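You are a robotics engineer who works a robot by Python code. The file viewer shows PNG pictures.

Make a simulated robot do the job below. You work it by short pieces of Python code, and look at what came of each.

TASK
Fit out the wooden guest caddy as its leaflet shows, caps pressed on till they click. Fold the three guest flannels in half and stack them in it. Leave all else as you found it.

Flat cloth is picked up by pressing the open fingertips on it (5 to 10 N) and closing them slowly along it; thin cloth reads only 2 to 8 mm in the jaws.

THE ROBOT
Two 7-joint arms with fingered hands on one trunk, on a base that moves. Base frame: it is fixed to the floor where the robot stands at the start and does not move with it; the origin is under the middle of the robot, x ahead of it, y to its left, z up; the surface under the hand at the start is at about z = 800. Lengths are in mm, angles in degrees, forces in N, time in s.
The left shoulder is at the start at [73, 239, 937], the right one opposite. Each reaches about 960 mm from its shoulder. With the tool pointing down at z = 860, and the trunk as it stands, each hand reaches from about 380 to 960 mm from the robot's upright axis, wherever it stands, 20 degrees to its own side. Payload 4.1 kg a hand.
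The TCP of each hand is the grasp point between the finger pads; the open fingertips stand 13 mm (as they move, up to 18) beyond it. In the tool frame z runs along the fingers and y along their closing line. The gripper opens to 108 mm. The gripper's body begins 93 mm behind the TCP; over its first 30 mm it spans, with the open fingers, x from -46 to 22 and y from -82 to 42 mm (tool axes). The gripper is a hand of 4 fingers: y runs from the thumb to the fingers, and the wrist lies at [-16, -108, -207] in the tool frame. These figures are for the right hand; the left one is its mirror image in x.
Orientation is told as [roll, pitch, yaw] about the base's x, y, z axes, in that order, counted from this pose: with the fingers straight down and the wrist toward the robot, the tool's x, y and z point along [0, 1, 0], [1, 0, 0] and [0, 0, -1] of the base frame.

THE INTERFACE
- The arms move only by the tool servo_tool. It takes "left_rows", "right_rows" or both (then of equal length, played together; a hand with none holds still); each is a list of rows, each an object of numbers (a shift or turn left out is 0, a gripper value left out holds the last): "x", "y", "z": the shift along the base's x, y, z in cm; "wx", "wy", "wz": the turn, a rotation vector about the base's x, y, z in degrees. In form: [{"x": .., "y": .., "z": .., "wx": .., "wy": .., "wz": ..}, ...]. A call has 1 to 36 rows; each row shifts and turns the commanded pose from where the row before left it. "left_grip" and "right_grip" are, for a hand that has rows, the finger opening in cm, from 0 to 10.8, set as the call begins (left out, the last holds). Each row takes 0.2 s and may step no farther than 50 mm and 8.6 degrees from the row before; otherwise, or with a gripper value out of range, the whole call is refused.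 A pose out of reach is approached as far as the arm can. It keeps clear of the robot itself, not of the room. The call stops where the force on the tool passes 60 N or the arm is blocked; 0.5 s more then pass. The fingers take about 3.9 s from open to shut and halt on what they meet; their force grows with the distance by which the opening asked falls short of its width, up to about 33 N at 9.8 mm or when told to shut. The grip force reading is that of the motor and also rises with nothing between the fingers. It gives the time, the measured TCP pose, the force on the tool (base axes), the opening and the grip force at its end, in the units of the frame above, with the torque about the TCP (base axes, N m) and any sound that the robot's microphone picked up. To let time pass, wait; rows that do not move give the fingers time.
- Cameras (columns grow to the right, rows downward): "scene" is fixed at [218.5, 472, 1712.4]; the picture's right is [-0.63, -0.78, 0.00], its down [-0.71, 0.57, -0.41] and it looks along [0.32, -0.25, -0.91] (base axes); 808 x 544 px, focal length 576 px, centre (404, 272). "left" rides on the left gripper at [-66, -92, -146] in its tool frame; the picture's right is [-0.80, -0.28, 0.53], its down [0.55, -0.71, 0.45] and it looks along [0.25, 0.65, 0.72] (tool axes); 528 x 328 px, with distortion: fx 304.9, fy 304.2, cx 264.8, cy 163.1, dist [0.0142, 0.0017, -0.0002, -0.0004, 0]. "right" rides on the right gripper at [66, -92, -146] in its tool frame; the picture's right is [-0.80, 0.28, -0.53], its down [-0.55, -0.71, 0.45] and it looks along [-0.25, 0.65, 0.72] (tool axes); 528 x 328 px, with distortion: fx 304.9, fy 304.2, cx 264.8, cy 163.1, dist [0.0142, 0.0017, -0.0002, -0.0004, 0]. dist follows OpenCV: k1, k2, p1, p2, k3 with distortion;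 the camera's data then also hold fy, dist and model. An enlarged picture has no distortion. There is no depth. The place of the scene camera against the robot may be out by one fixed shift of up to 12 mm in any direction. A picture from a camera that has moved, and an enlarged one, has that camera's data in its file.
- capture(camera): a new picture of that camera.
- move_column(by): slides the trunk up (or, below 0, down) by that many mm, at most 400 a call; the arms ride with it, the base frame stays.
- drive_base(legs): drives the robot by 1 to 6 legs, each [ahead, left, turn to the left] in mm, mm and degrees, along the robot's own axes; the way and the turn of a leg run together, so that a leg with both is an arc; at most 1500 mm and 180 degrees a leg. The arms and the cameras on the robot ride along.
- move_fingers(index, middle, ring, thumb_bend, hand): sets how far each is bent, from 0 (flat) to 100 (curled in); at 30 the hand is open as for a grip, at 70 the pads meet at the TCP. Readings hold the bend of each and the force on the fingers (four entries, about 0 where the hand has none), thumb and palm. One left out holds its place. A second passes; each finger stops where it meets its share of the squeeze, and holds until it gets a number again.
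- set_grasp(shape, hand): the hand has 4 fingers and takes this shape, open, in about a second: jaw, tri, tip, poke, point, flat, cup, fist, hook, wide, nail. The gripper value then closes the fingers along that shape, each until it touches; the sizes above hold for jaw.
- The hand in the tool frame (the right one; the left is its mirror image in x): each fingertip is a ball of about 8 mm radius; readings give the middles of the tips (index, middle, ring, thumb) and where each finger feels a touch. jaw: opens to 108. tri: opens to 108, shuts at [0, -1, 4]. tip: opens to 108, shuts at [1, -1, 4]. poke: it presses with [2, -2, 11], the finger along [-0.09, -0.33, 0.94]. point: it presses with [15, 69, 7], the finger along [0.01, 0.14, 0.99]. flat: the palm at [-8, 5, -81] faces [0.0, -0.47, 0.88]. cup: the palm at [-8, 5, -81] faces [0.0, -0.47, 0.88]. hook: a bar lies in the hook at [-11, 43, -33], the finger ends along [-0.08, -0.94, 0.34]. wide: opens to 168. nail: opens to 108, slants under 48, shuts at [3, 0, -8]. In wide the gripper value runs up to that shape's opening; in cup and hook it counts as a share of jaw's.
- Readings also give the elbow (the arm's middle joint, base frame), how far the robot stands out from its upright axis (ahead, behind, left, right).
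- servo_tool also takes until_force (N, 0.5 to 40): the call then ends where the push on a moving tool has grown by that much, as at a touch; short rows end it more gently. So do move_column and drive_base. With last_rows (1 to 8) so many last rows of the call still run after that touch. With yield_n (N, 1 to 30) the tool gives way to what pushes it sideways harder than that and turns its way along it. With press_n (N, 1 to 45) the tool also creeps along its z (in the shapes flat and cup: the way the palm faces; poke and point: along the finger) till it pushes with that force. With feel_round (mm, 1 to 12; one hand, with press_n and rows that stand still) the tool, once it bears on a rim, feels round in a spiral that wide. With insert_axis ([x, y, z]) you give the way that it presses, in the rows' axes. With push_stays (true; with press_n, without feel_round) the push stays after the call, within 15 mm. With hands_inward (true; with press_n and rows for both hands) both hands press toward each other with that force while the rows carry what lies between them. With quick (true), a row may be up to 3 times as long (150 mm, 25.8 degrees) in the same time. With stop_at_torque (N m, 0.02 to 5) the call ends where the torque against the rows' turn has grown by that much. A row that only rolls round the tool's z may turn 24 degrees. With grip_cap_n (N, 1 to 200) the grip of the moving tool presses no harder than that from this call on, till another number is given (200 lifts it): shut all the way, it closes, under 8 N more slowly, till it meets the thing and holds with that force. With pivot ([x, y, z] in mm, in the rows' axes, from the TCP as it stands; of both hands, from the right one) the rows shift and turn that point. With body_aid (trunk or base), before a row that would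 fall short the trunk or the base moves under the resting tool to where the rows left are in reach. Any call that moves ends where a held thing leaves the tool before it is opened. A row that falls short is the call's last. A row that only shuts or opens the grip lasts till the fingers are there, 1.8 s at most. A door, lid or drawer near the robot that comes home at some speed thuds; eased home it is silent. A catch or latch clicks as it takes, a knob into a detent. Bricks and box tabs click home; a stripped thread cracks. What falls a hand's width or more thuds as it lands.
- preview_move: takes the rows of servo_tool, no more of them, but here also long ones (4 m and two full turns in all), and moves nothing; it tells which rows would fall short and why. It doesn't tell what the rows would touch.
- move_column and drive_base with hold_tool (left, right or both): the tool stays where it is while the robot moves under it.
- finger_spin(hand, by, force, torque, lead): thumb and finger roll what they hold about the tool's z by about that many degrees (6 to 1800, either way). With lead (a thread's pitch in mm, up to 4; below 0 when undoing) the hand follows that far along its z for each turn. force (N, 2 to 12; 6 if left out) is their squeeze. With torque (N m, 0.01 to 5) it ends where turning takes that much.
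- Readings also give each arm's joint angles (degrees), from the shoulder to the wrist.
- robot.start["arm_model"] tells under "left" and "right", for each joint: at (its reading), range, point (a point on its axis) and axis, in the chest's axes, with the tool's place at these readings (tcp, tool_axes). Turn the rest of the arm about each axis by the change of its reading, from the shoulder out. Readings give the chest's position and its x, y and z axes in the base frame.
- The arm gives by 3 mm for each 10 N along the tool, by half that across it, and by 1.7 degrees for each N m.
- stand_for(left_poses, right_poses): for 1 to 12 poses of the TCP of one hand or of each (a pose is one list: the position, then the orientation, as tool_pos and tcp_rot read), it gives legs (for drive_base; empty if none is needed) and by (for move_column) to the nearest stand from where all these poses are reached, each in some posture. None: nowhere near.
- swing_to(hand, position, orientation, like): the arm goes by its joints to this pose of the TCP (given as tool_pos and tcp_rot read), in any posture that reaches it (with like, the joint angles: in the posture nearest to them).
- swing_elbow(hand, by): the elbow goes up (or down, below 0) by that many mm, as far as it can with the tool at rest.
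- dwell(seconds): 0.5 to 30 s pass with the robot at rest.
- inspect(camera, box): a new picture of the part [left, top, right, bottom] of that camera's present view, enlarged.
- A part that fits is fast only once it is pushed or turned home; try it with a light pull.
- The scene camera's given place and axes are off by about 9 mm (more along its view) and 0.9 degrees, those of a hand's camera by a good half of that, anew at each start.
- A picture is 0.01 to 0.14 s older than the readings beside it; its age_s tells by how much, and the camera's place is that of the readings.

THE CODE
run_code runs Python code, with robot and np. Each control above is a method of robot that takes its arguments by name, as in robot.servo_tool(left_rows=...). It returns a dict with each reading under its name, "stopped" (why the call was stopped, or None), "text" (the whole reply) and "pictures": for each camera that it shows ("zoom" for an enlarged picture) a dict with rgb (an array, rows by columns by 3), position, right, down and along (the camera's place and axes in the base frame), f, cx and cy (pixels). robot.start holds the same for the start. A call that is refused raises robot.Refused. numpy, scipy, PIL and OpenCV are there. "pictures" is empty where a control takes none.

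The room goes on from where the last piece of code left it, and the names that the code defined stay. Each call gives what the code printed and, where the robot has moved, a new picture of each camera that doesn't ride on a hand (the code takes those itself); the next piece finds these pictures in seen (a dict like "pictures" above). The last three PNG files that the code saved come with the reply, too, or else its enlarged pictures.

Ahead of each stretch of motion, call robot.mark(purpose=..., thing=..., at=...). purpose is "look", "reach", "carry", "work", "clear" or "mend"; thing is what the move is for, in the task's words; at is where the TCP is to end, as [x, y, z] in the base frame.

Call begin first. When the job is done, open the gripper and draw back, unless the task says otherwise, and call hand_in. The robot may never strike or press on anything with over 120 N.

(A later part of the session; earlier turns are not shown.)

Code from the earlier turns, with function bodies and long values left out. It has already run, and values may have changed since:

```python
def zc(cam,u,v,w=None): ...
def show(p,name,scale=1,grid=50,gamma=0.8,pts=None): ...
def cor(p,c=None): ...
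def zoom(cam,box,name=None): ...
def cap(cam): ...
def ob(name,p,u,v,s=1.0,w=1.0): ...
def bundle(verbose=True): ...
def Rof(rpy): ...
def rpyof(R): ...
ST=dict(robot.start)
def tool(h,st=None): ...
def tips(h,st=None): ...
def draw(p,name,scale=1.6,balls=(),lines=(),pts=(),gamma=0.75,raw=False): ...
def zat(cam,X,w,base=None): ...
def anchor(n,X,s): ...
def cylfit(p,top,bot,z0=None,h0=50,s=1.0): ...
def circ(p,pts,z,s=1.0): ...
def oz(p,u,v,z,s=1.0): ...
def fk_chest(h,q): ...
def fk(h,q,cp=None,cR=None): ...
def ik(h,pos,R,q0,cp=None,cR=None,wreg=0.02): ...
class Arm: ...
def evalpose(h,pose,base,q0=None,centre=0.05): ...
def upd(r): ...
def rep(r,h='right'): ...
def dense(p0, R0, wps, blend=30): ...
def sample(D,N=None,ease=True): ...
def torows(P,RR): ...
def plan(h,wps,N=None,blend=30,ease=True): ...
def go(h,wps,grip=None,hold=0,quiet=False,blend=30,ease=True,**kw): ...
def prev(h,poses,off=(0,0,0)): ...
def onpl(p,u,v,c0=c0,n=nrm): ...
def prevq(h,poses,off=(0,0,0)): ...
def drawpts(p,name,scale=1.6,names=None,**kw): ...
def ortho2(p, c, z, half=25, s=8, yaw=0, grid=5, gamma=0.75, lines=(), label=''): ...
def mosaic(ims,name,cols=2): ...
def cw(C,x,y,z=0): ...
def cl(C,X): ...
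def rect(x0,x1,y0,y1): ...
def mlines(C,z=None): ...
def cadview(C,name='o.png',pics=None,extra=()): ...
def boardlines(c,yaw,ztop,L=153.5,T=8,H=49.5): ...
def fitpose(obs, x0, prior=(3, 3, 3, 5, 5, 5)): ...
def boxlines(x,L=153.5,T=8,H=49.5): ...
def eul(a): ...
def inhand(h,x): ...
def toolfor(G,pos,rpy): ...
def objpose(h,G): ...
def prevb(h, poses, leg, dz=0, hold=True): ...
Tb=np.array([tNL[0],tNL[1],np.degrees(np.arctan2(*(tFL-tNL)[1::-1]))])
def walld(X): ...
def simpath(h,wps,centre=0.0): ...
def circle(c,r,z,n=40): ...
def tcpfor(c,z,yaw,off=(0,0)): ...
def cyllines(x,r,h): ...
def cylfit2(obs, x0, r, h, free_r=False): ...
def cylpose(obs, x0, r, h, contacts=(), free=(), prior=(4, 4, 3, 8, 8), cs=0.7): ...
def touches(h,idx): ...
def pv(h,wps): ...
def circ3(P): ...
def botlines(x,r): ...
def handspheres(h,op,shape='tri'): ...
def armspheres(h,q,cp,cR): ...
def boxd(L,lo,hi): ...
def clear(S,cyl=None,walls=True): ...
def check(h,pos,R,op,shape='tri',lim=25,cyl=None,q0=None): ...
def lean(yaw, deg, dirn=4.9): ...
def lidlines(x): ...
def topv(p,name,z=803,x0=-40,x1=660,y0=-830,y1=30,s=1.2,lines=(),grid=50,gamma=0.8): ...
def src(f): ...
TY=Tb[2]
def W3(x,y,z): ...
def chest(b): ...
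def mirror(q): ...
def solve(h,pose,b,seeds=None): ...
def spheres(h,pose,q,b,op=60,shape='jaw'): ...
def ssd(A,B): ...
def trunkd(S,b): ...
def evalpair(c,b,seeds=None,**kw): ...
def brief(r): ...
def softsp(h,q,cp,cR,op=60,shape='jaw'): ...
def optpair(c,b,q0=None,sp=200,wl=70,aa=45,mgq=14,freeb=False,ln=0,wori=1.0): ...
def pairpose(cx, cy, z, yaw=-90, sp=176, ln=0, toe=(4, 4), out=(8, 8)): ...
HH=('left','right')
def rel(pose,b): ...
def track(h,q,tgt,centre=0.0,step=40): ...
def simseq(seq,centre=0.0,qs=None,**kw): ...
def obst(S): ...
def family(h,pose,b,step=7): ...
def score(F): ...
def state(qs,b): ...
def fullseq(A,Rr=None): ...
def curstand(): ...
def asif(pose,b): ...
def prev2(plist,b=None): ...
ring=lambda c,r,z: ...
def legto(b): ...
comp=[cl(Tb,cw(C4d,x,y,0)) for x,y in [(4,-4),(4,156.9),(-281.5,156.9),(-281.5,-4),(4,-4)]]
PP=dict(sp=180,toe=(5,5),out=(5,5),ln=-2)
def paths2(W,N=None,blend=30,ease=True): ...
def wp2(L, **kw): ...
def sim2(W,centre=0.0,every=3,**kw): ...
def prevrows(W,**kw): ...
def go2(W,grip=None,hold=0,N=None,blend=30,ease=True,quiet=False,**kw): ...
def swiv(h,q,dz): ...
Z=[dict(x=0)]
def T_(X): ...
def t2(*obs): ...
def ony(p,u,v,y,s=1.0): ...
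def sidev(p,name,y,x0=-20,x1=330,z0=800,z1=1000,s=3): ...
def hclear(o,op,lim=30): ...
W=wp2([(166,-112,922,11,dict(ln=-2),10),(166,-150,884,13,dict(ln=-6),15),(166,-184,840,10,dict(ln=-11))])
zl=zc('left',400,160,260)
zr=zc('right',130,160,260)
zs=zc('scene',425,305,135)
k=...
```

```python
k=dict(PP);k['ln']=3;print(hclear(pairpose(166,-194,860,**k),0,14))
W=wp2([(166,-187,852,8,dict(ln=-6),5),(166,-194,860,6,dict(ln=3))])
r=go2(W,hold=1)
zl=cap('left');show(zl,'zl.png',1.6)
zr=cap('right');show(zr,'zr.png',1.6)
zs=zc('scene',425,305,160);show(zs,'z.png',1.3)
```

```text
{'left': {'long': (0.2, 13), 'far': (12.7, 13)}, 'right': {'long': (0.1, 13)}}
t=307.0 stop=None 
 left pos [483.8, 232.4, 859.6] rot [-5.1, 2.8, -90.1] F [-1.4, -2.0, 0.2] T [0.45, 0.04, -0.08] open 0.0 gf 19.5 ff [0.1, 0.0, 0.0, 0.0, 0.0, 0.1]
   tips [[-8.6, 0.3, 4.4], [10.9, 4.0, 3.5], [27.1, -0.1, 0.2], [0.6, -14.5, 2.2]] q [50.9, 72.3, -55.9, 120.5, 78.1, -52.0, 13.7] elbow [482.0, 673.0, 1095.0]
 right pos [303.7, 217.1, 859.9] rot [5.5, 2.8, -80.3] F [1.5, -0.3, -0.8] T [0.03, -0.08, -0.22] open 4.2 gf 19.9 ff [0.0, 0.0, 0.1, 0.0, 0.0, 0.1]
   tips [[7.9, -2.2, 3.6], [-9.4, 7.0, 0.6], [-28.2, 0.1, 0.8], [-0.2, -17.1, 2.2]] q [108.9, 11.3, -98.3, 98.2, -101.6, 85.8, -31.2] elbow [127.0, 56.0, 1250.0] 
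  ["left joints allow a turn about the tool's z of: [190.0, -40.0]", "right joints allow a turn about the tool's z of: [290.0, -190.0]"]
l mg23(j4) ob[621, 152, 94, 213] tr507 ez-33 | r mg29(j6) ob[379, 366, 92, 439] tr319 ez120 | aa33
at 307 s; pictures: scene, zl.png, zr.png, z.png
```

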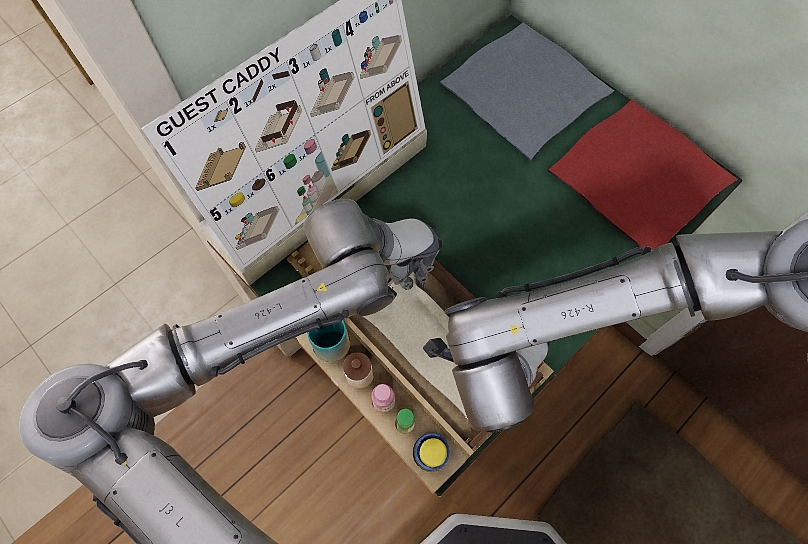

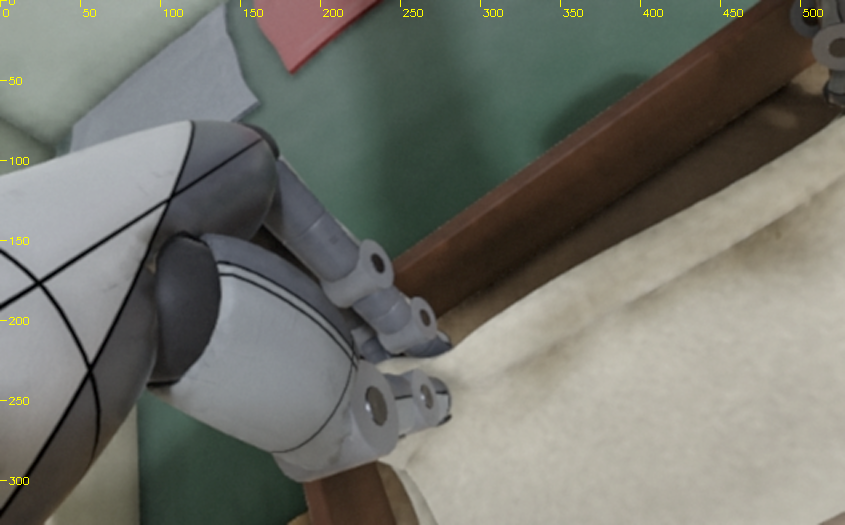

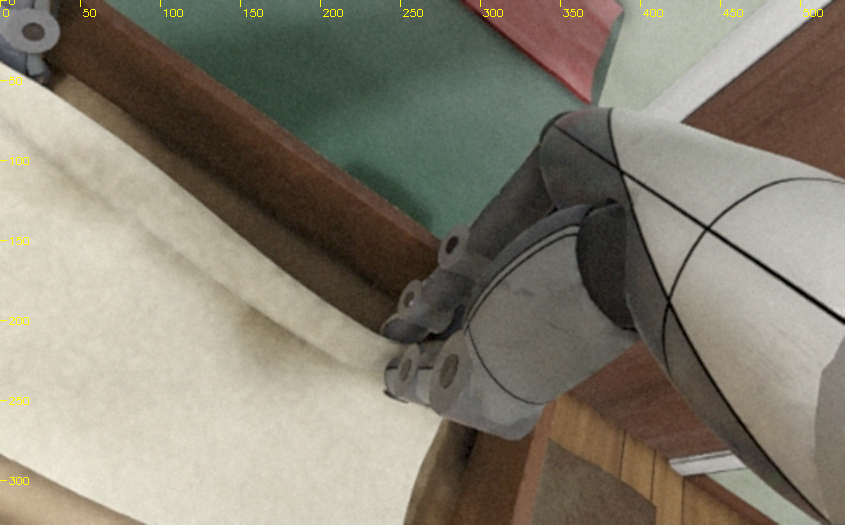

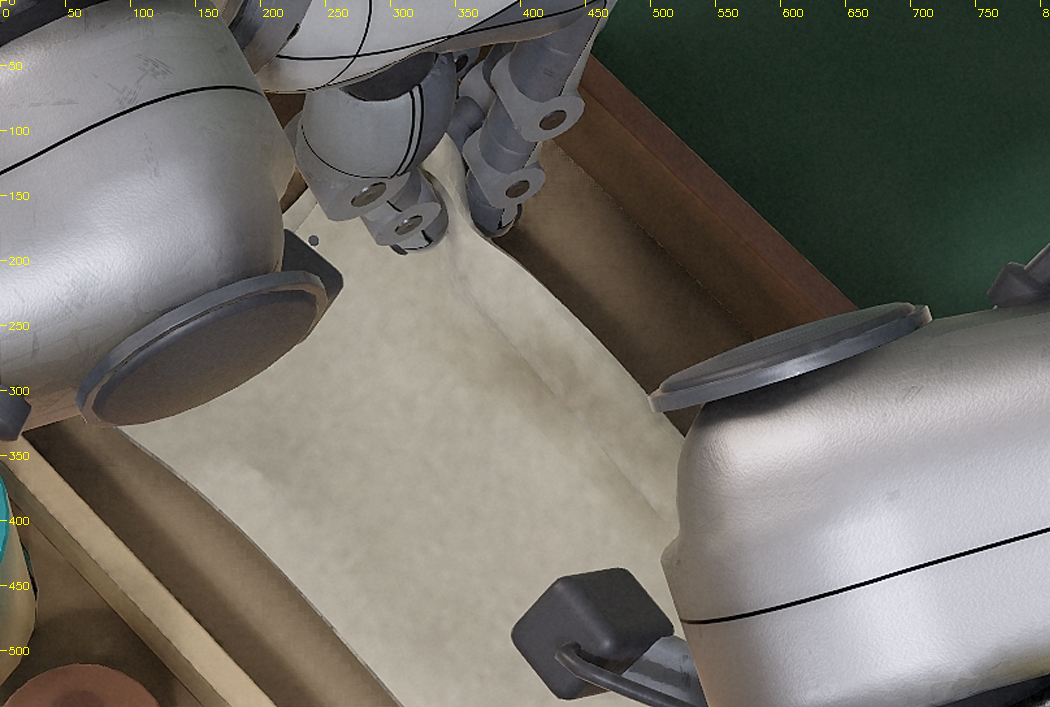

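```python
o=pairpose(166,-200,905,**PP)
robot.mark(purpose='clear',thing='beige flannel',at=[float(v) for v in o['right'][0]])
ey=(W3(0,1,0)-W3(0,0,0))
def trows(L): return [dict(x=float(ey[0]*dy/10),y=float(ey[1]*dy/10),z=dz/10) for dy,dz in L]
rows=trows([(0,1.5),(0,2),(0,2.5),(0,3),(-1,3),(-2,4),(-3,6),(-4,8),(-4,10),(-3,6)])
r=upd(robot.servo_tool(left_rows=rows,right_rows=rows,left_grip=5.0,right_grip=5.0));rep(r,'both')
zl=cap('left');show(zl,'zl.png',1.6)
zr=cap('right');show(zr,'zr.png',1.6)
zs=zc('scene',445,340,260);show(zs,'z.png',1.3)
```

```text
t=309.5 stop=None 
 left pos [485.9, 215.2, 905.2] rot [-5.1, 2.9, -90.1] F [-1.6, -2.1, -0.2] T [0.25, -0.17, -0.09] open 51.5 gf 0.0 ff [0.0, 0.1, 0.1, 0.0, 0.0, 0.1]
   tips [[-8.3, 33.3, 3.6], [9.3, 32.2, 4.1], [27.0, 32.4, 0.8], [2.9, -34.7, 2.4]] q [56.6, 72.1, -55.0, 119.6, 82.8, -55.7, 14.3] elbow [488.0, 657.0, 1117.0]
 right pos [305.6, 200.1, 905.5] rot [5.5, 2.9, -80.2] F [-1.3, 0.5, -2.4] T [-0.04, -0.31, -0.02] open 49.9 gf 0.1 ff [0.0, 0.0, 0.1, 0.0, 0.0, 0.0]
   tips [[7.7, 33.4, 4.3], [-9.1, 32.6, 4.8], [-27.8, 33.2, -0.4], [-2.6, -32.5, 2.6]] q [111.8, 16.2, -95.9, 99.6, -98.8, 86.8, -35.4] elbow [108.0, 40.0, 1281.0] 
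  ["left joints allow a turn about the tool's z of: [180.0, -40.0]", "right joints allow a turn about the tool's z of: [300.0, -200.0]"]
at 309 s; pictures: scene, zl.png, zr.png, z.png
```

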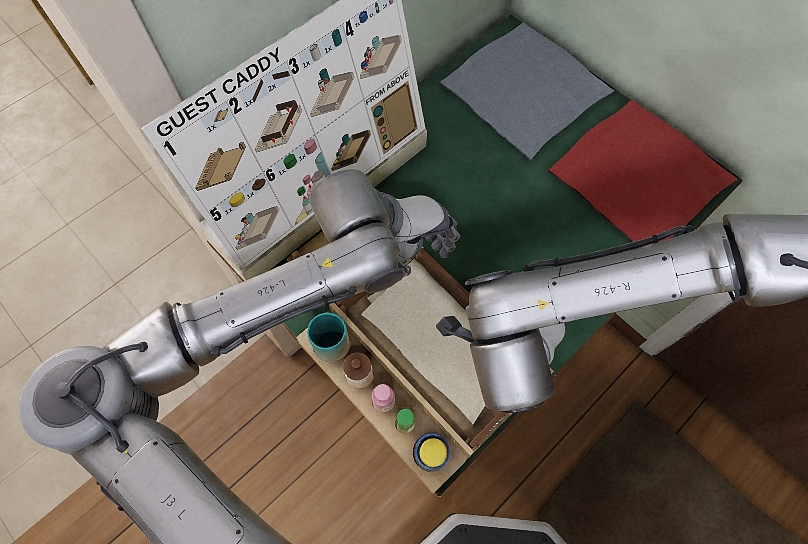

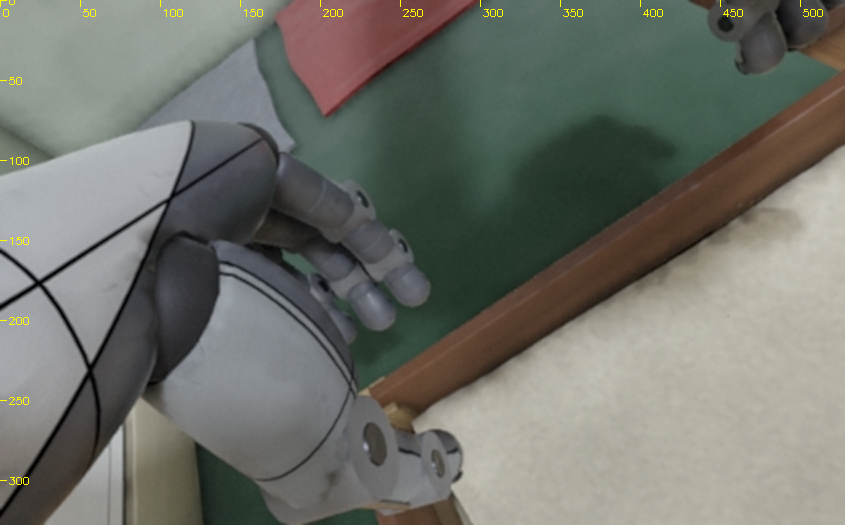

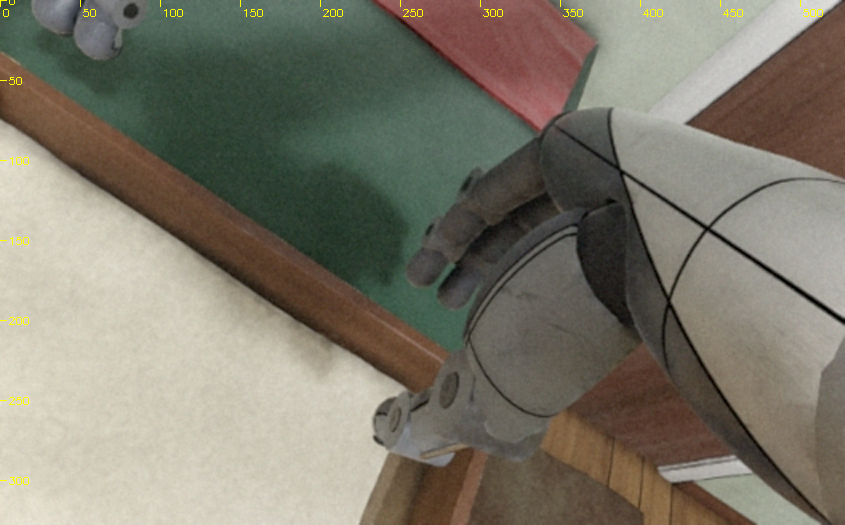

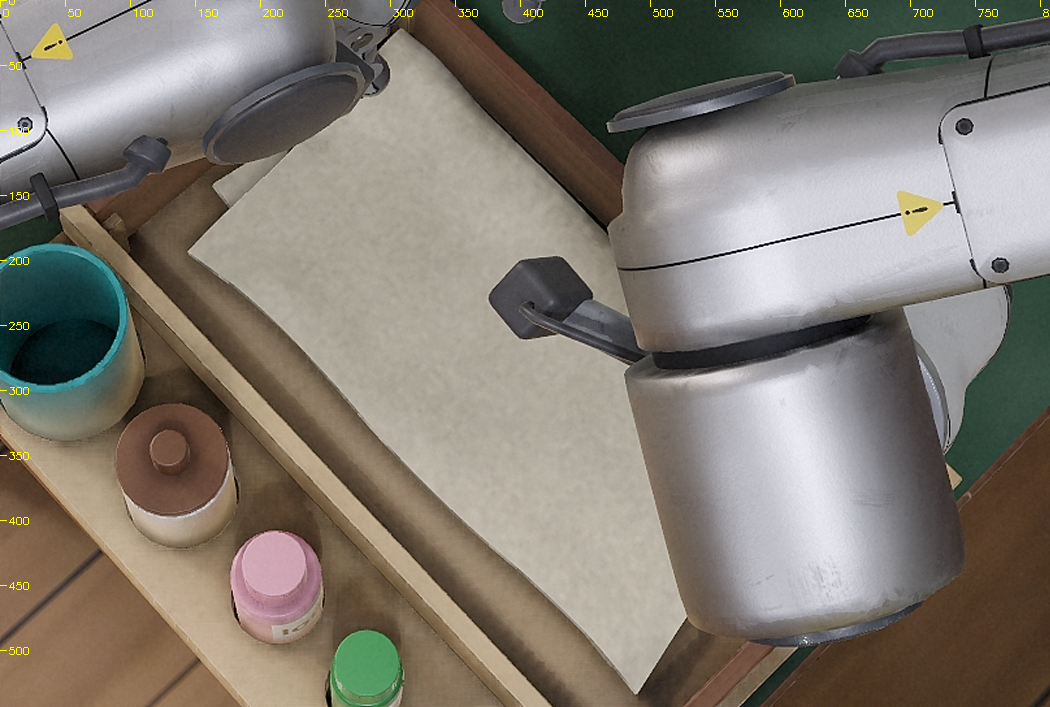

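```python
topv(zs,'top.png',z=817,x0=-10,x1=330,y0=-270,y1=-30,s=2.6,lines=[comp])
b=curstand();print(np.round(b,1))
o=pairpose(142,-672.5,814,**PP)
for Pst in [(-283,-109,-50,1130),(-285,-60,-57,1130),(-270,-40,-58,1130),(-260,-60,-56,1130)]:
    s=''
    for h in HH:
        F=family(h,o[h],Pst);s+=' %s n%d wall %d..%d cad %d..%d j4 %d'%(h,len(F),min(f[2][0] for f in F),max(f[2][0] for f in F),min(f[2][2] for f in F),max(f[2][2] for f in F),max(f[0][3] for f in F)) if F else ' none'
    print(Pst,s,prev2([pairpose(142,-672.5,z,**PP) for z in (900,810,960)],Pst)[:100])
    simseq([('',(142,-430,905),Pst),('red_hi',(142,-672,880),Pst),('red',(142,-672,814),Pst),('up',(142,-672,975),Pst)],0,None,**PP)
```

```text
[-312.9   79.3  -48.  1131. ]
(-283, -109, -50, 1130)  left n32 wall 135..149 cad -25..121 j4 77 right n17 wall 27..138 cad 121..121 j4 99 every row is in reach
  red_hi  e[0, 0] l mg58(j2) ob[150, 159, 130, 232] tr488 ez-58 | r mg39(j3) ob[59, 451, 187, 482] tr471 ez139 | aa37
  red     e[0, 0] l mg55(j2) ob[150, 159, 96, 242] tr478 ez-93 | r mg37(j3) ob[57, 429, 121, 478] tr474 ez97 | aa37
  up      e[0, 0] l mg53(j6) ob[150, 168, 179, 226] tr494 ez-6 | r mg40(j6) ob[70, 478, 282, 490] tr459 ez192 | aa37
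(-285, -60, -57, 1130)  left n42 wall 123..149 cad -14..121 j4 72 right n17 wall 95..128 cad 121..121 j4 85 every row is in reach
  red_hi  e[0, 0] l mg60(j6) ob[150, 165, 135, 237] tr496 ez-54 | r mg42(j3) ob[118, 453, 187, 495] tr460 ez117 | aa37
  red     e[0, 0] l mg59(j2) ob[150, 166, 101, 245] tr487 ez-88 | r mg39(j3) ob[117, 436, 121, 491] tr462 ez76 | aa37
  up      e[0, 0] l mg53(j6) ob[150, 175, 179, 232] tr502 ez-3 | r mg44(j6) ob[122, 478, 282, 503] tr451 ez169 | aa37
(-270, -40, -58, 1130)  left n42 wall 125..149 cad -8..121 j4 70 right n17 wall 113..127 cad 121..121 j4 84 every row is in reach
  red_hi  e[0, 0] l mg60(j2) ob[150, 161, 136, 232] tr493 ez-53 | r mg42(j3) ob[123, 453, 187, 498] tr464 ez116 | aa37
  red     e[0, 0] l mg57(j2) ob[150, 162, 102, 243] tr483 ez-87 | r mg39(j3) ob[125, 436, 121, 493] tr465 ez75 | aa37
  up      e[0, 0] l mg54(j6) ob[150, 170, 179, 227] tr498 ez-2 | r mg44(j3) ob[121, 478, 282, 506] tr455 ez167 | aa37
(-260, -60, -56, 1130)  left n44 wall 123..149 cad -22..121 j4 75 right n16 wall 84..131 cad 121..121 j4 91 every row is in reach
  red_hi  e[0, 0] l mg60(j2) ob[150, 145, 133, 217] tr492 ez-56 | r mg40(j3) ob[109, 453, 187, 492] tr469 ez127 | aa38
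  red     e[0, 0] l mg57(j2) ob[150, 146, 98, 227] tr482 ez-90 | r mg38(j3) ob[107, 436, 121, 487] tr471 ez86 | aa37
  up      e[0, 0] l mg53(j6) ob[150, 155, 178, 212] tr498 ez-4 | r mg43(j3) ob[120, 478, 282, 500] tr459 ez179 | aa38
at 309 s; pictures: scene, top.png
```

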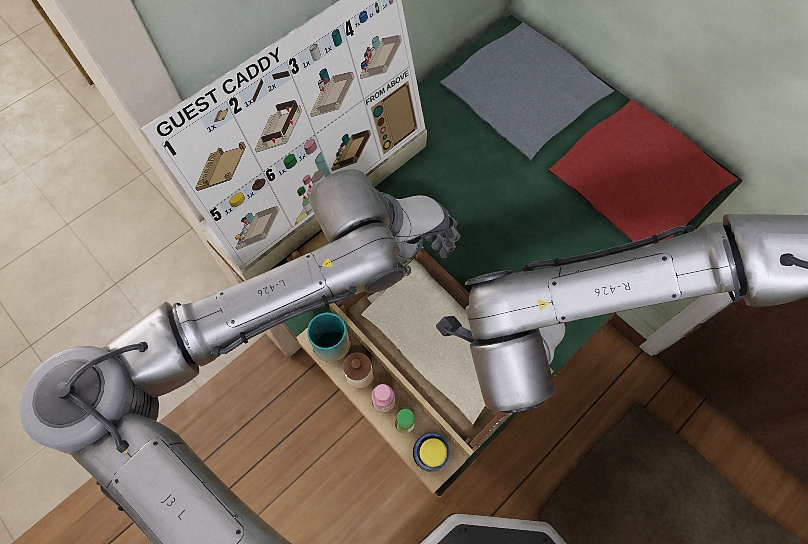

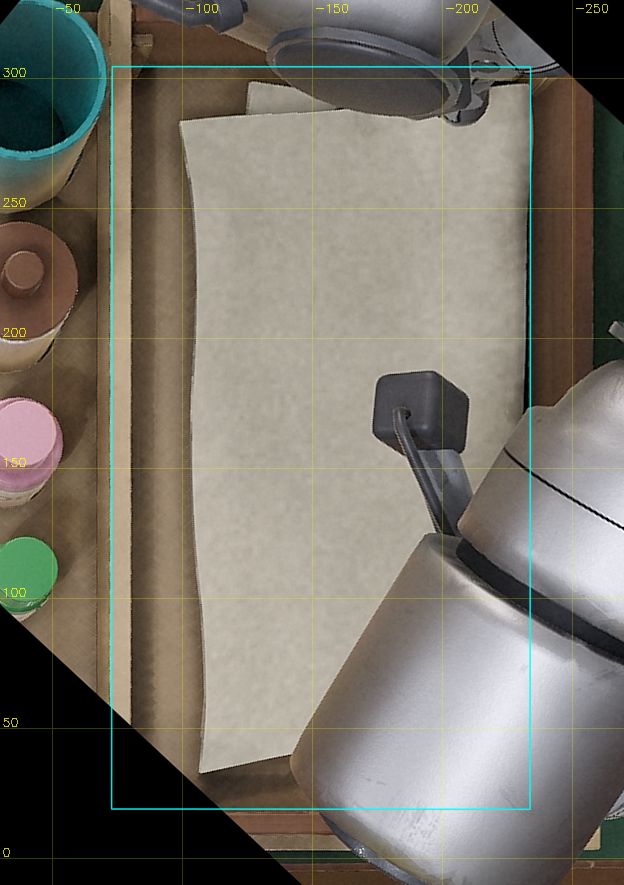

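```python
Cb=(*cl(Tb,np.array([*ST['robot x, y, heading'][:2],0])),ST['robot x, y, heading'][2]-TY,1130);print(Cb)
Pst=(-292,-56,-57,1130)
PP.update(sp=174,ln=-1.2)
RY=-91.6;RC=(143,-672.8)
o=pairpose(*RC,821,yaw=RY,**PP)
robot.mark(purpose='reach',thing='red flannel',at=[float(v) for v in o['right'][0]])
r=upd(robot.drive_base(legs=[legto(Pst)]));print(r['stopped'],np.round(curstand(),1))
for h in HH: print(T_(tool(h)[0]))
W=wp2([(RC[0],RC[1]+20,890,40,{},50),(*RC,850,25)],yaw=RY)
print(prevrows(W));qs=sim2(W,0,every=3)
print(hclear(o,72,60))
```

```text
(np.float64(-320.70871858320425), np.float64(83.0953538094586), np.float64(-47.96451443776053), 1130)
None [-284.7  -60.2  -57.  1131.1]
[233.7, -435.0, 906.2]
[55.0, -407.3, 905.9]
every row is in reach
  0 [0, 0] l mg25(j4) ob[372, 107, 142, 164] tr516 ez-13 | r mg28(j6) ob[202, 390, 177, 450] tr330 ez149 | aa37
  3 [0, 0] l mg36(j4) ob[299, 110, 119, 174] tr537 ez-35 | r mg33(j6) ob[167, 399, 212, 460] tr383 ez146 | aa35
  6 [0, 0] l mg53(j4) ob[210, 134, 126, 203] tr516 ez-49 | r mg40(j6) ob[136, 426, 203, 475] tr443 ez135 | aa32
  9 [0, 0] l mg61(j2) ob[152, 164, 123, 239] tr494 ez-66 | r mg41(j3) ob[121, 438, 167, 485] tr457 ez104 | aa31
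  10 [0, 0] l mg60(j2) ob[148, 166, 120, 242] tr492 ez-70 | r mg41(j3) ob[120, 437, 159, 485] tr458 ez98 | aa31
{'left': {'wallR': (50.8, 15), 'table': (7.5, 12)}, 'right': {'wallR': (57.3, 15), 'table': (7.5, 12)}}
at 312 s; pictures: scene
```

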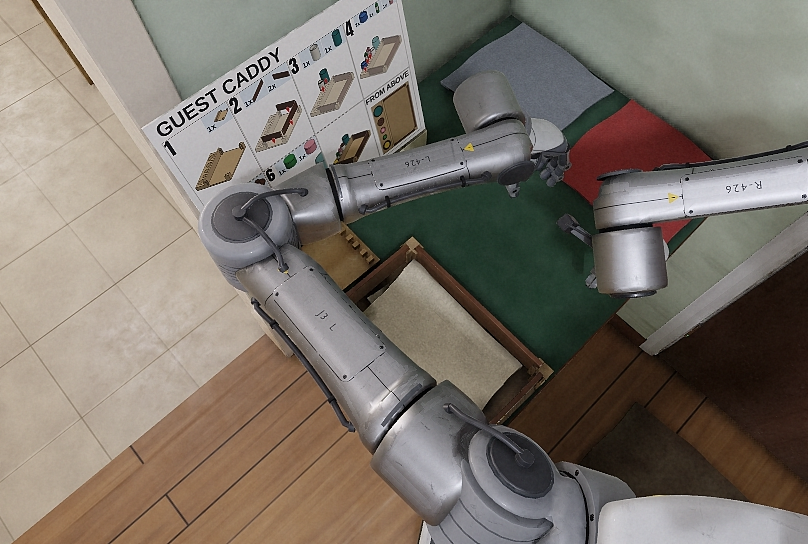

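```python
W=wp2([(RC[0],RC[1]+10,885,40,{},45),(*RC,821,20)],yaw=RY)
r=go2(W,grip=72,hold=1)
for h in HH: print(h,[T_(X) for X in tips(h)])
pl=cap('left');pr=cap('right')
show(pl,'left.png',1.6);show(pr,'right.png',1.6)
```

```text
t=314.1 stop=None 
 left pos [497.4, -250.1, 820.3] rot [-5.0, -1.0, -91.6] F [0.2, -0.7, 1.9] T [0.22, 0.14, -0.12] open 71.0 gf 0.1 ff [0.0, 0.1, 0.0, 0.0, 0.1, 0.0]
   tips [[-8.4, 43.2, 4.1], [9.9, 44.4, 4.0], [27.1, 44.3, -0.2], [4.6, -43.5, 3.1]] q [66.3, 36.5, -62.2, 73.5, 73.4, -49.9, 9.4] elbow [489.0, 206.0, 1044.0]
 right pos [324.3, -260.8, 820.1] rot [4.8, -1.3, -82.0] F [-1.1, 0.4, 0.5] T [0.2, -0.23, 0.15] open 70.7 gf 0.0 ff [0.0, 0.1, 0.0, 0.0, 0.0, 0.0]
   tips [[8.2, 44.1, 5.3], [-9.8, 44.0, 3.5], [-27.5, 44.6, 0.5], [-4.8, -42.9, 3.4]] q [97.7, 29.7, -105.9, 79.7, -114.9, 66.0, -66.6] elbow [3.0, -215.0, 1211.0] 
  ["left joints allow a turn about the tool's z of: [40.0, -40.0]", "right joints allow a turn about the tool's z of: [100.0, -60.0]"]
l mg59(j2) ob[147, 166, 105, 246] tr488 ez-84 | r mg41(j3) ob[116, 432, 132, 485] tr460 ez80 | aa30
left [[215.7, -717.7, 817.7], [233.7, -720.9, 816.2], [251.1, -722.8, 818.9], [238.4, -633.0, 816.1]]
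right [[66.9, -715.3, 816.5], [48.8, -716.2, 816.8], [31.0, -717.7, 818.3], [49.0, -629.2, 815.3]]
at 314 s; pictures: scene, left.png, right.png
```

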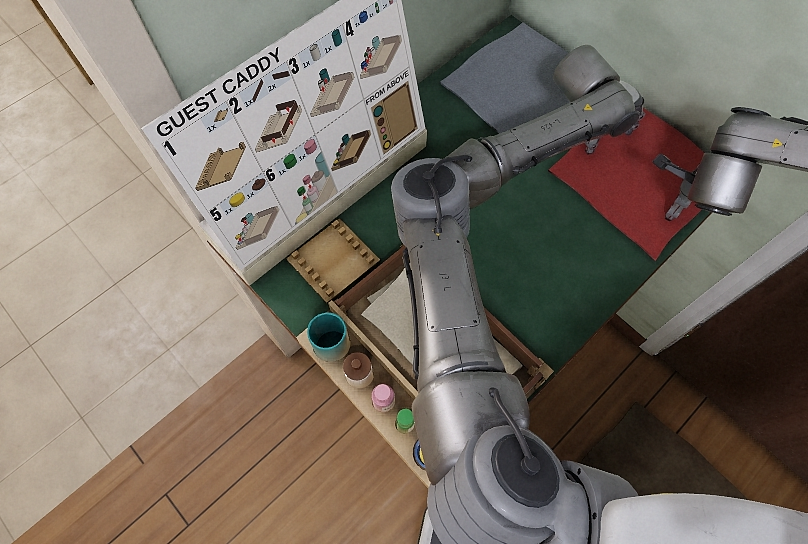

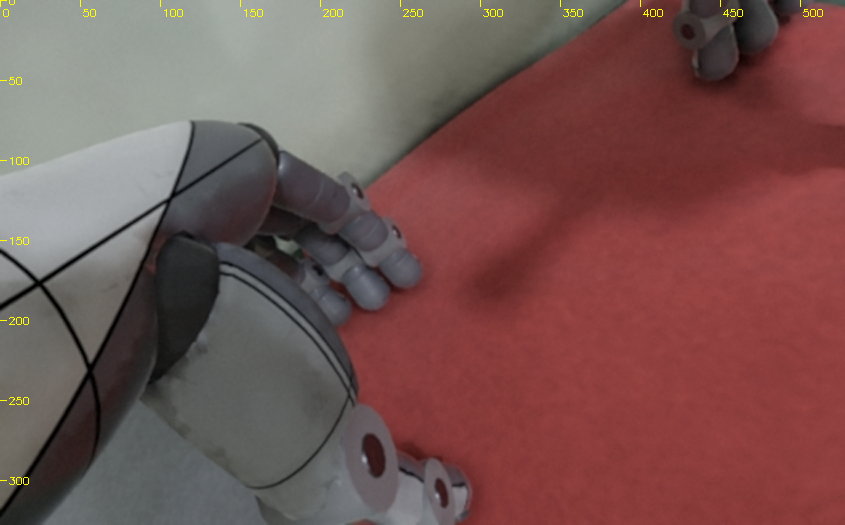

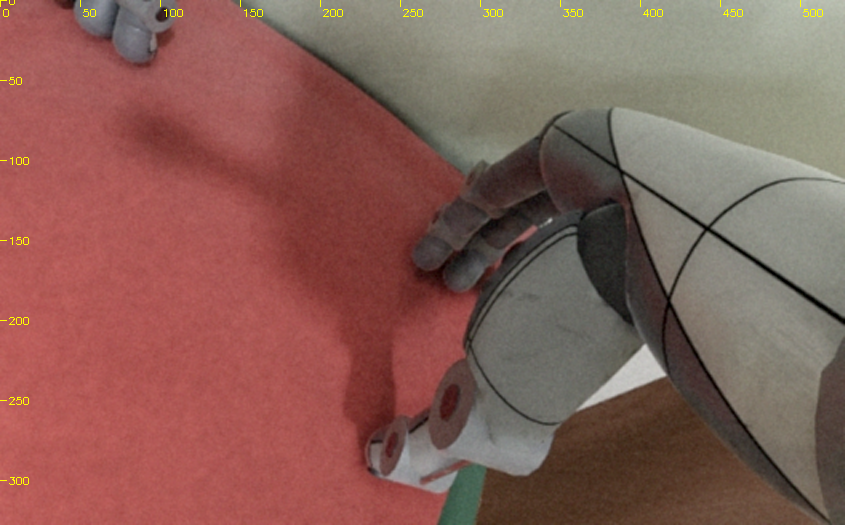

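```python
robot.mark(purpose='work',thing='red flannel',at=[float(v) for v in pairpose(*RC,814,yaw=RY,**PP)['right'][0]])
rows=trows([(1.7,-1)])+Z*7
r=upd(robot.servo_tool(left_rows=rows,right_rows=rows,press_n=8));print(r['left_force'],r['right_force'],r['left_tool_pos'],r['right_tool_pos'])
if min(r['left_force'][2],r['right_force'][2])<6:
    r=upd(robot.servo_tool(left_rows=Z*3,right_rows=Z*3,press_n=8));print(r['left_force'],r['right_force'])
for h in HH: print(h,[T_(X) for X in tips(h)])
if min(r['left_force'][2],r['right_force'][2])>6:
    r=upd(robot.servo_tool(left_rows=Z*14,right_rows=Z*14,press_n=8,left_grip=0,right_grip=0,grip_cap_n=20));rep(r,'both')
for h in HH: print(h,[T_(X) for X in tips(h)])
for c in HH: show(cap(c),c+'.png',1.6)
topv(zc('scene',645,180,230),'top.png',z=803,x0=-30,x1=330,y0=-830,y1=-500,s=2.2)
```

```text
[0.4, -1.6, 7.8] [0.2, -1.0, 8.5] [497.2, -248.5, 814.0] [324.2, -259.5, 815.8]
left [[215.6, -716.1, 811.4], [232.7, -718.7, 809.6], [251.0, -721.2, 812.7], [238.3, -631.4, 809.8]]
right [[66.9, -714.0, 812.2], [48.8, -714.9, 812.5], [31.0, -716.4, 814.0], [49.0, -627.9, 811.0]]
t=322.3 stop=None 
 left pos [496.4, -250.2, 813.7] rot [-4.8, -1.5, -91.6] F [-0.5, -4.8, 7.7] T [0.2, -0.15, -0.13] open 8.3 gf 19.6 ff [0.0, 0.0, 0.0, 0.0, 0.0, 0.0]
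   tips [[-9.4, 11.9, 3.8], [8.6, 12.5, 4.0], [26.5, 6.0, 1.6], [-2.0, -6.3, -0.2]] q [65.6, 36.0, -62.1, 73.0, 72.6, -49.0, 9.2] elbow [487.0, 206.0, 1038.0]
 right pos [324.9, -258.3, 815.2] rot [5.0, -1.1, -81.9] F [1.2, -0.8, 8.4] T [0.42, -0.02, -0.14] open 3.2 gf 20.0 ff [0.0, 0.1, 0.0, 0.0, 0.1, 0.0]
   tips [[8.8, -2.8, 1.7], [-9.9, 5.4, 2.9], [-28.2, 1.3, -0.2], [-0.7, -19.5, 2.6]] q [97.2, 29.2, -105.9, 79.2, -115.1, 65.7, -66.6] elbow [5.0, -215.0, 1207.0] 
  ['left_mean force: [-0.18, -4.8, 8.32]', 'right_mean force: [1.42, -0.73, 7.99]', "left joints allow a turn about the tool's z of: [40.0, -30.0]", "right joints allow a turn about the tool's z of: [100.0, -60.0]"]
left [[217.3, -686.5, 811.0], [235.0, -689.2, 809.3], [253.6, -684.7, 810.0], [227.0, -669.2, 813.9]]
right [[65.4, -665.9, 814.2], [47.4, -675.2, 811.6], [28.7, -672.1, 813.0], [55.1, -649.8, 812.2]]
at 322 s; pictures: scene, left.png, right.png, top.png
```

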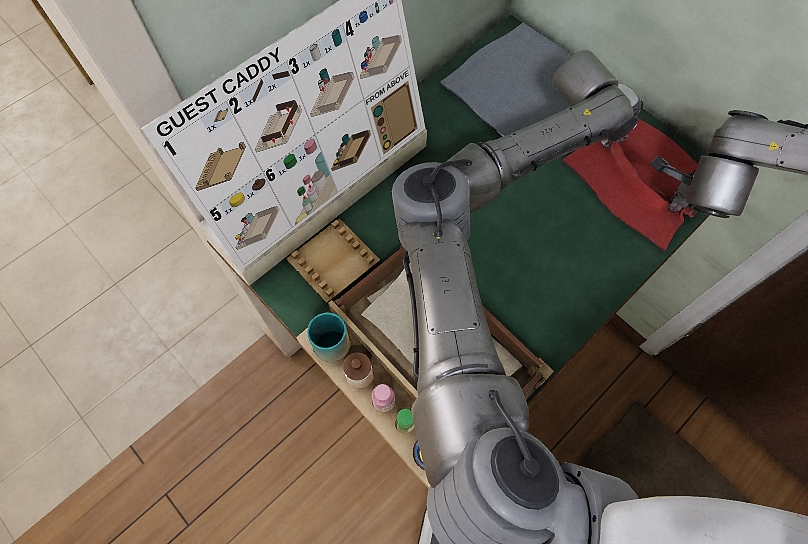

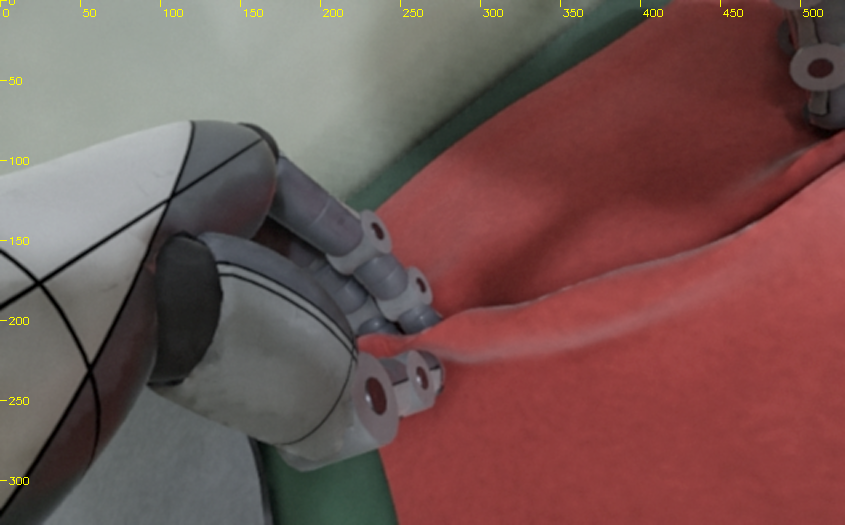

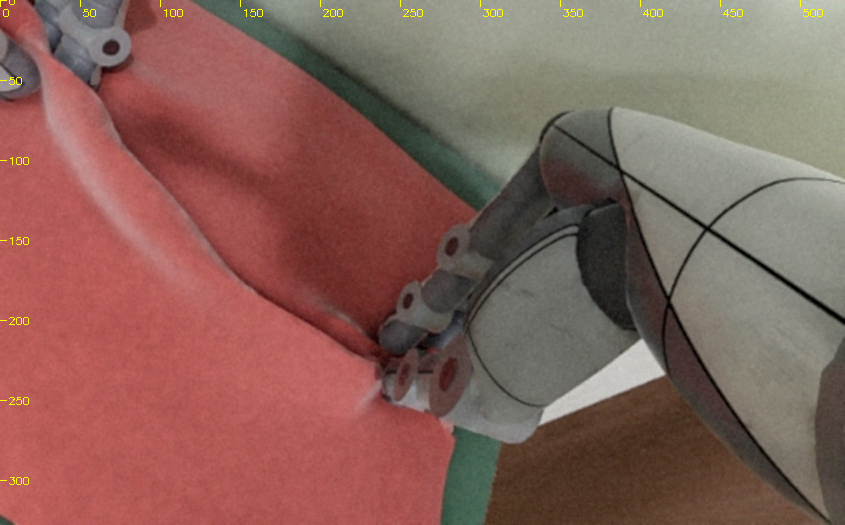

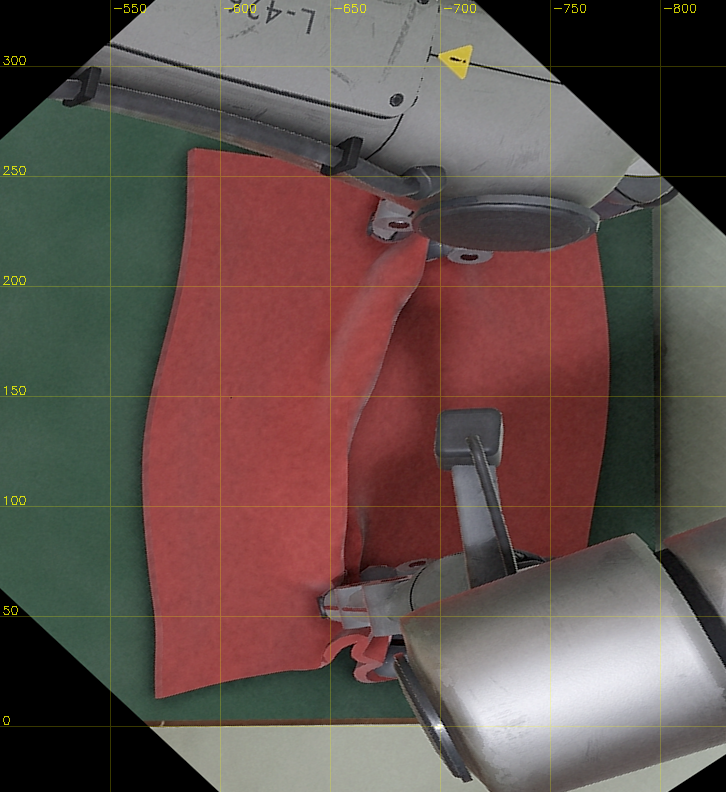

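```python
show(zc('scene',672,205,110),'z.png',1.2)
show(zc('left',460,95,135),'zl.png',1.6)
show(zc('right',225,220,135),'zr.png',1.6)
```

```text
at 322 s; pictures: z.png, zl.png, zr.png
```

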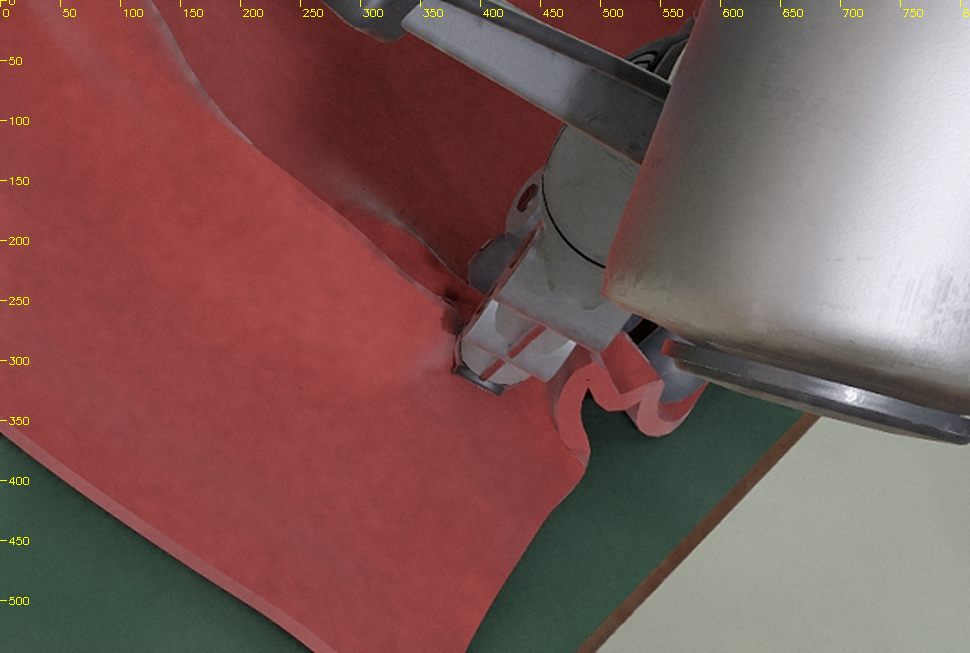

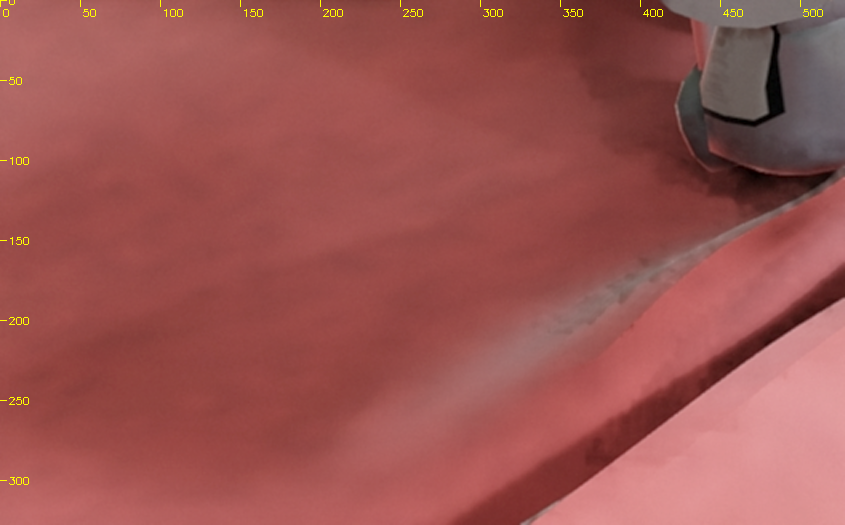

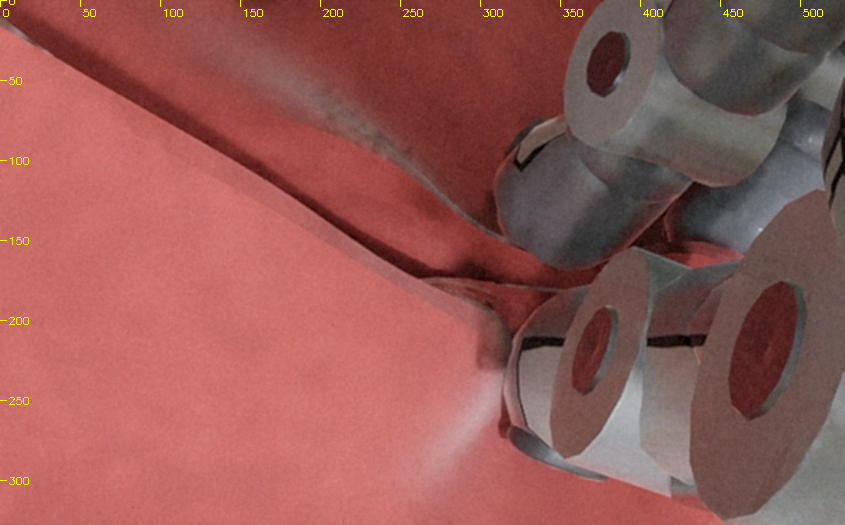

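```python
robot.mark(purpose='carry',thing='red flannel',at=[float(v) for v in pairpose(165,-190,865,**PP)['right'][0]])
W=wp2([(RC[0],RC[1]+2,850,10),(RC[0],RC[1]+25,990,20)],yaw=RY)
r=go2(W,hold=2)
pl=cap('left');pr=cap('right')
show(pl,'left.png',1.6);show(pr,'right.png',1.6)
zs=zc('scene',665,150,240);show(zs,'z.png',1.3)
```

```text
t=325.6 stop=None 
 left pos [496.2, -222.8, 985.3] rot [-5.3, -0.9, -92.0] F [-0.4, -2.1, 0.4] T [0.35, 0.01, -0.17] open 7.7 gf 20.0 ff [0.0, 0.0, 0.0, 0.0, 0.0, 0.1]
   tips [[-9.4, 11.9, 3.8], [8.7, 11.9, 4.5], [26.8, 4.4, 1.4], [-2.0, -6.3, -0.2]] q [75.6, 45.6, -56.3, 84.2, 81.0, -63.0, 14.3] elbow [516.0, 229.0, 1127.0]
 right pos [321.8, -234.7, 986.1] rot [4.9, -1.2, -81.4] F [0.6, -1.0, -2.8] T [0.14, -0.11, -0.14] open 2.6 gf 19.5 ff [0.1, 0.1, 0.0, 0.0, 0.0, 0.1]
   tips [[9.0, -3.9, 3.6], [-9.9, 5.4, 2.9], [-28.2, -0.2, 0.1], [-0.3, -17.7, 1.4]] q [110.6, 37.3, -99.4, 86.0, -103.2, 75.1, -74.8] elbow [-33.0, -204.0, 1309.0] 
  ['left_mean force: [-0.45, -2.04, 0.2]', 'right_mean force: [-0.01, -1.08, -2.78]', "left joints allow a turn about the tool's z of: [60.0, -40.0]", "right joints allow a turn about the tool's z of: [360.0, -70.0]"]
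l mg52(j6) ob[175, 161, 180, 217] tr511 ez-1 | r mg39(j6) ob[131, 472, 298, 496] tr445 ez179 | aa35
at 326 s; pictures: scene, left.png, right.png, z.png
```

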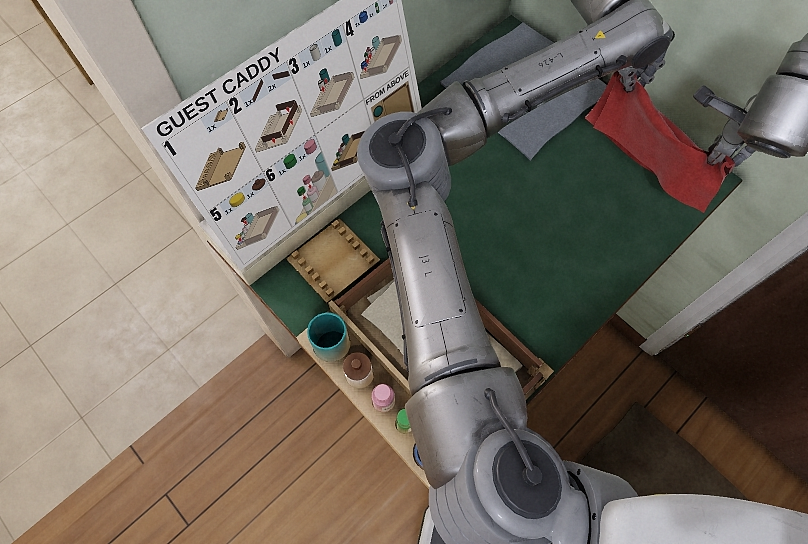

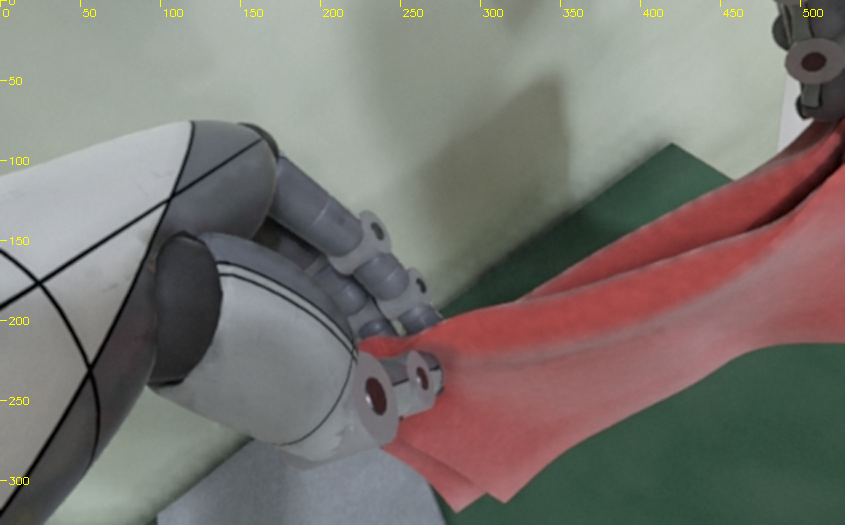

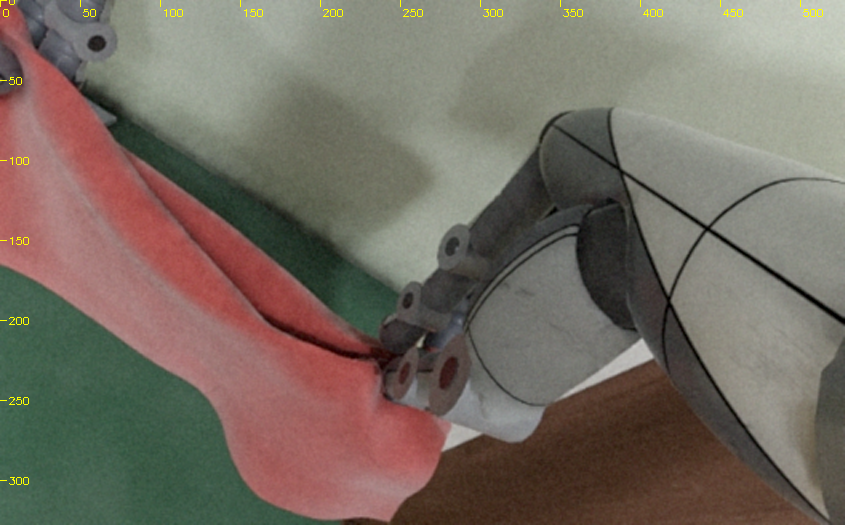

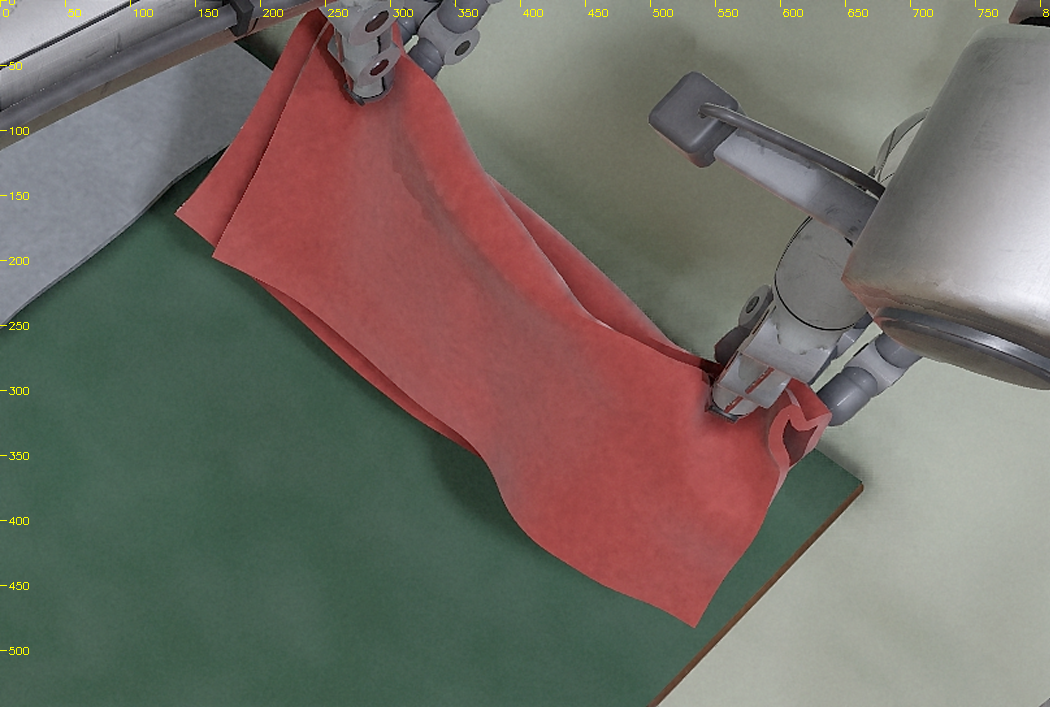

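```python
print('far front',t2((zs,213,257,1.3),(pl,505,503,1.6)))
print('far back',t2((zs,175,214,1.3),(pl,457,513,1.6)))
print('near front',t2((zs,695,627,1.3),(pr,390,522,1.6)))
print('flute',t2((zs,520,530,1.3),(pr,258,497,1.6)))
for h in HH: print(h,T_(tool(h)[0]),[T_(X) for X in tips(h)])
sidev(zs,'side.png',-640,z0=830,z1=1030)
```

```text
far front ([247.5, -622.6, 881.9], [1.2, 1.2])
far back ([273.6, -632.6, 876.9], [1.1, 1.1])
near front ([9.6, -605.8, 901.6], [0.6, 0.6])
flute ([74.9, -584.6, 913.4], [4.0, 4.0])
left [230.3, -648.4, 985.3] [[219.3, -659.1, 982.6], [237.1, -661.3, 980.2], [256.2, -656.0, 981.5], [229.1, -641.9, 985.6]]
right [55.6, -645.4, 986.1] [[64.6, -641.0, 983.2], [46.3, -651.5, 982.5], [27.5, -647.1, 983.6], [54.2, -627.8, 984.3]]
at 326 s; pictures: side.png
```

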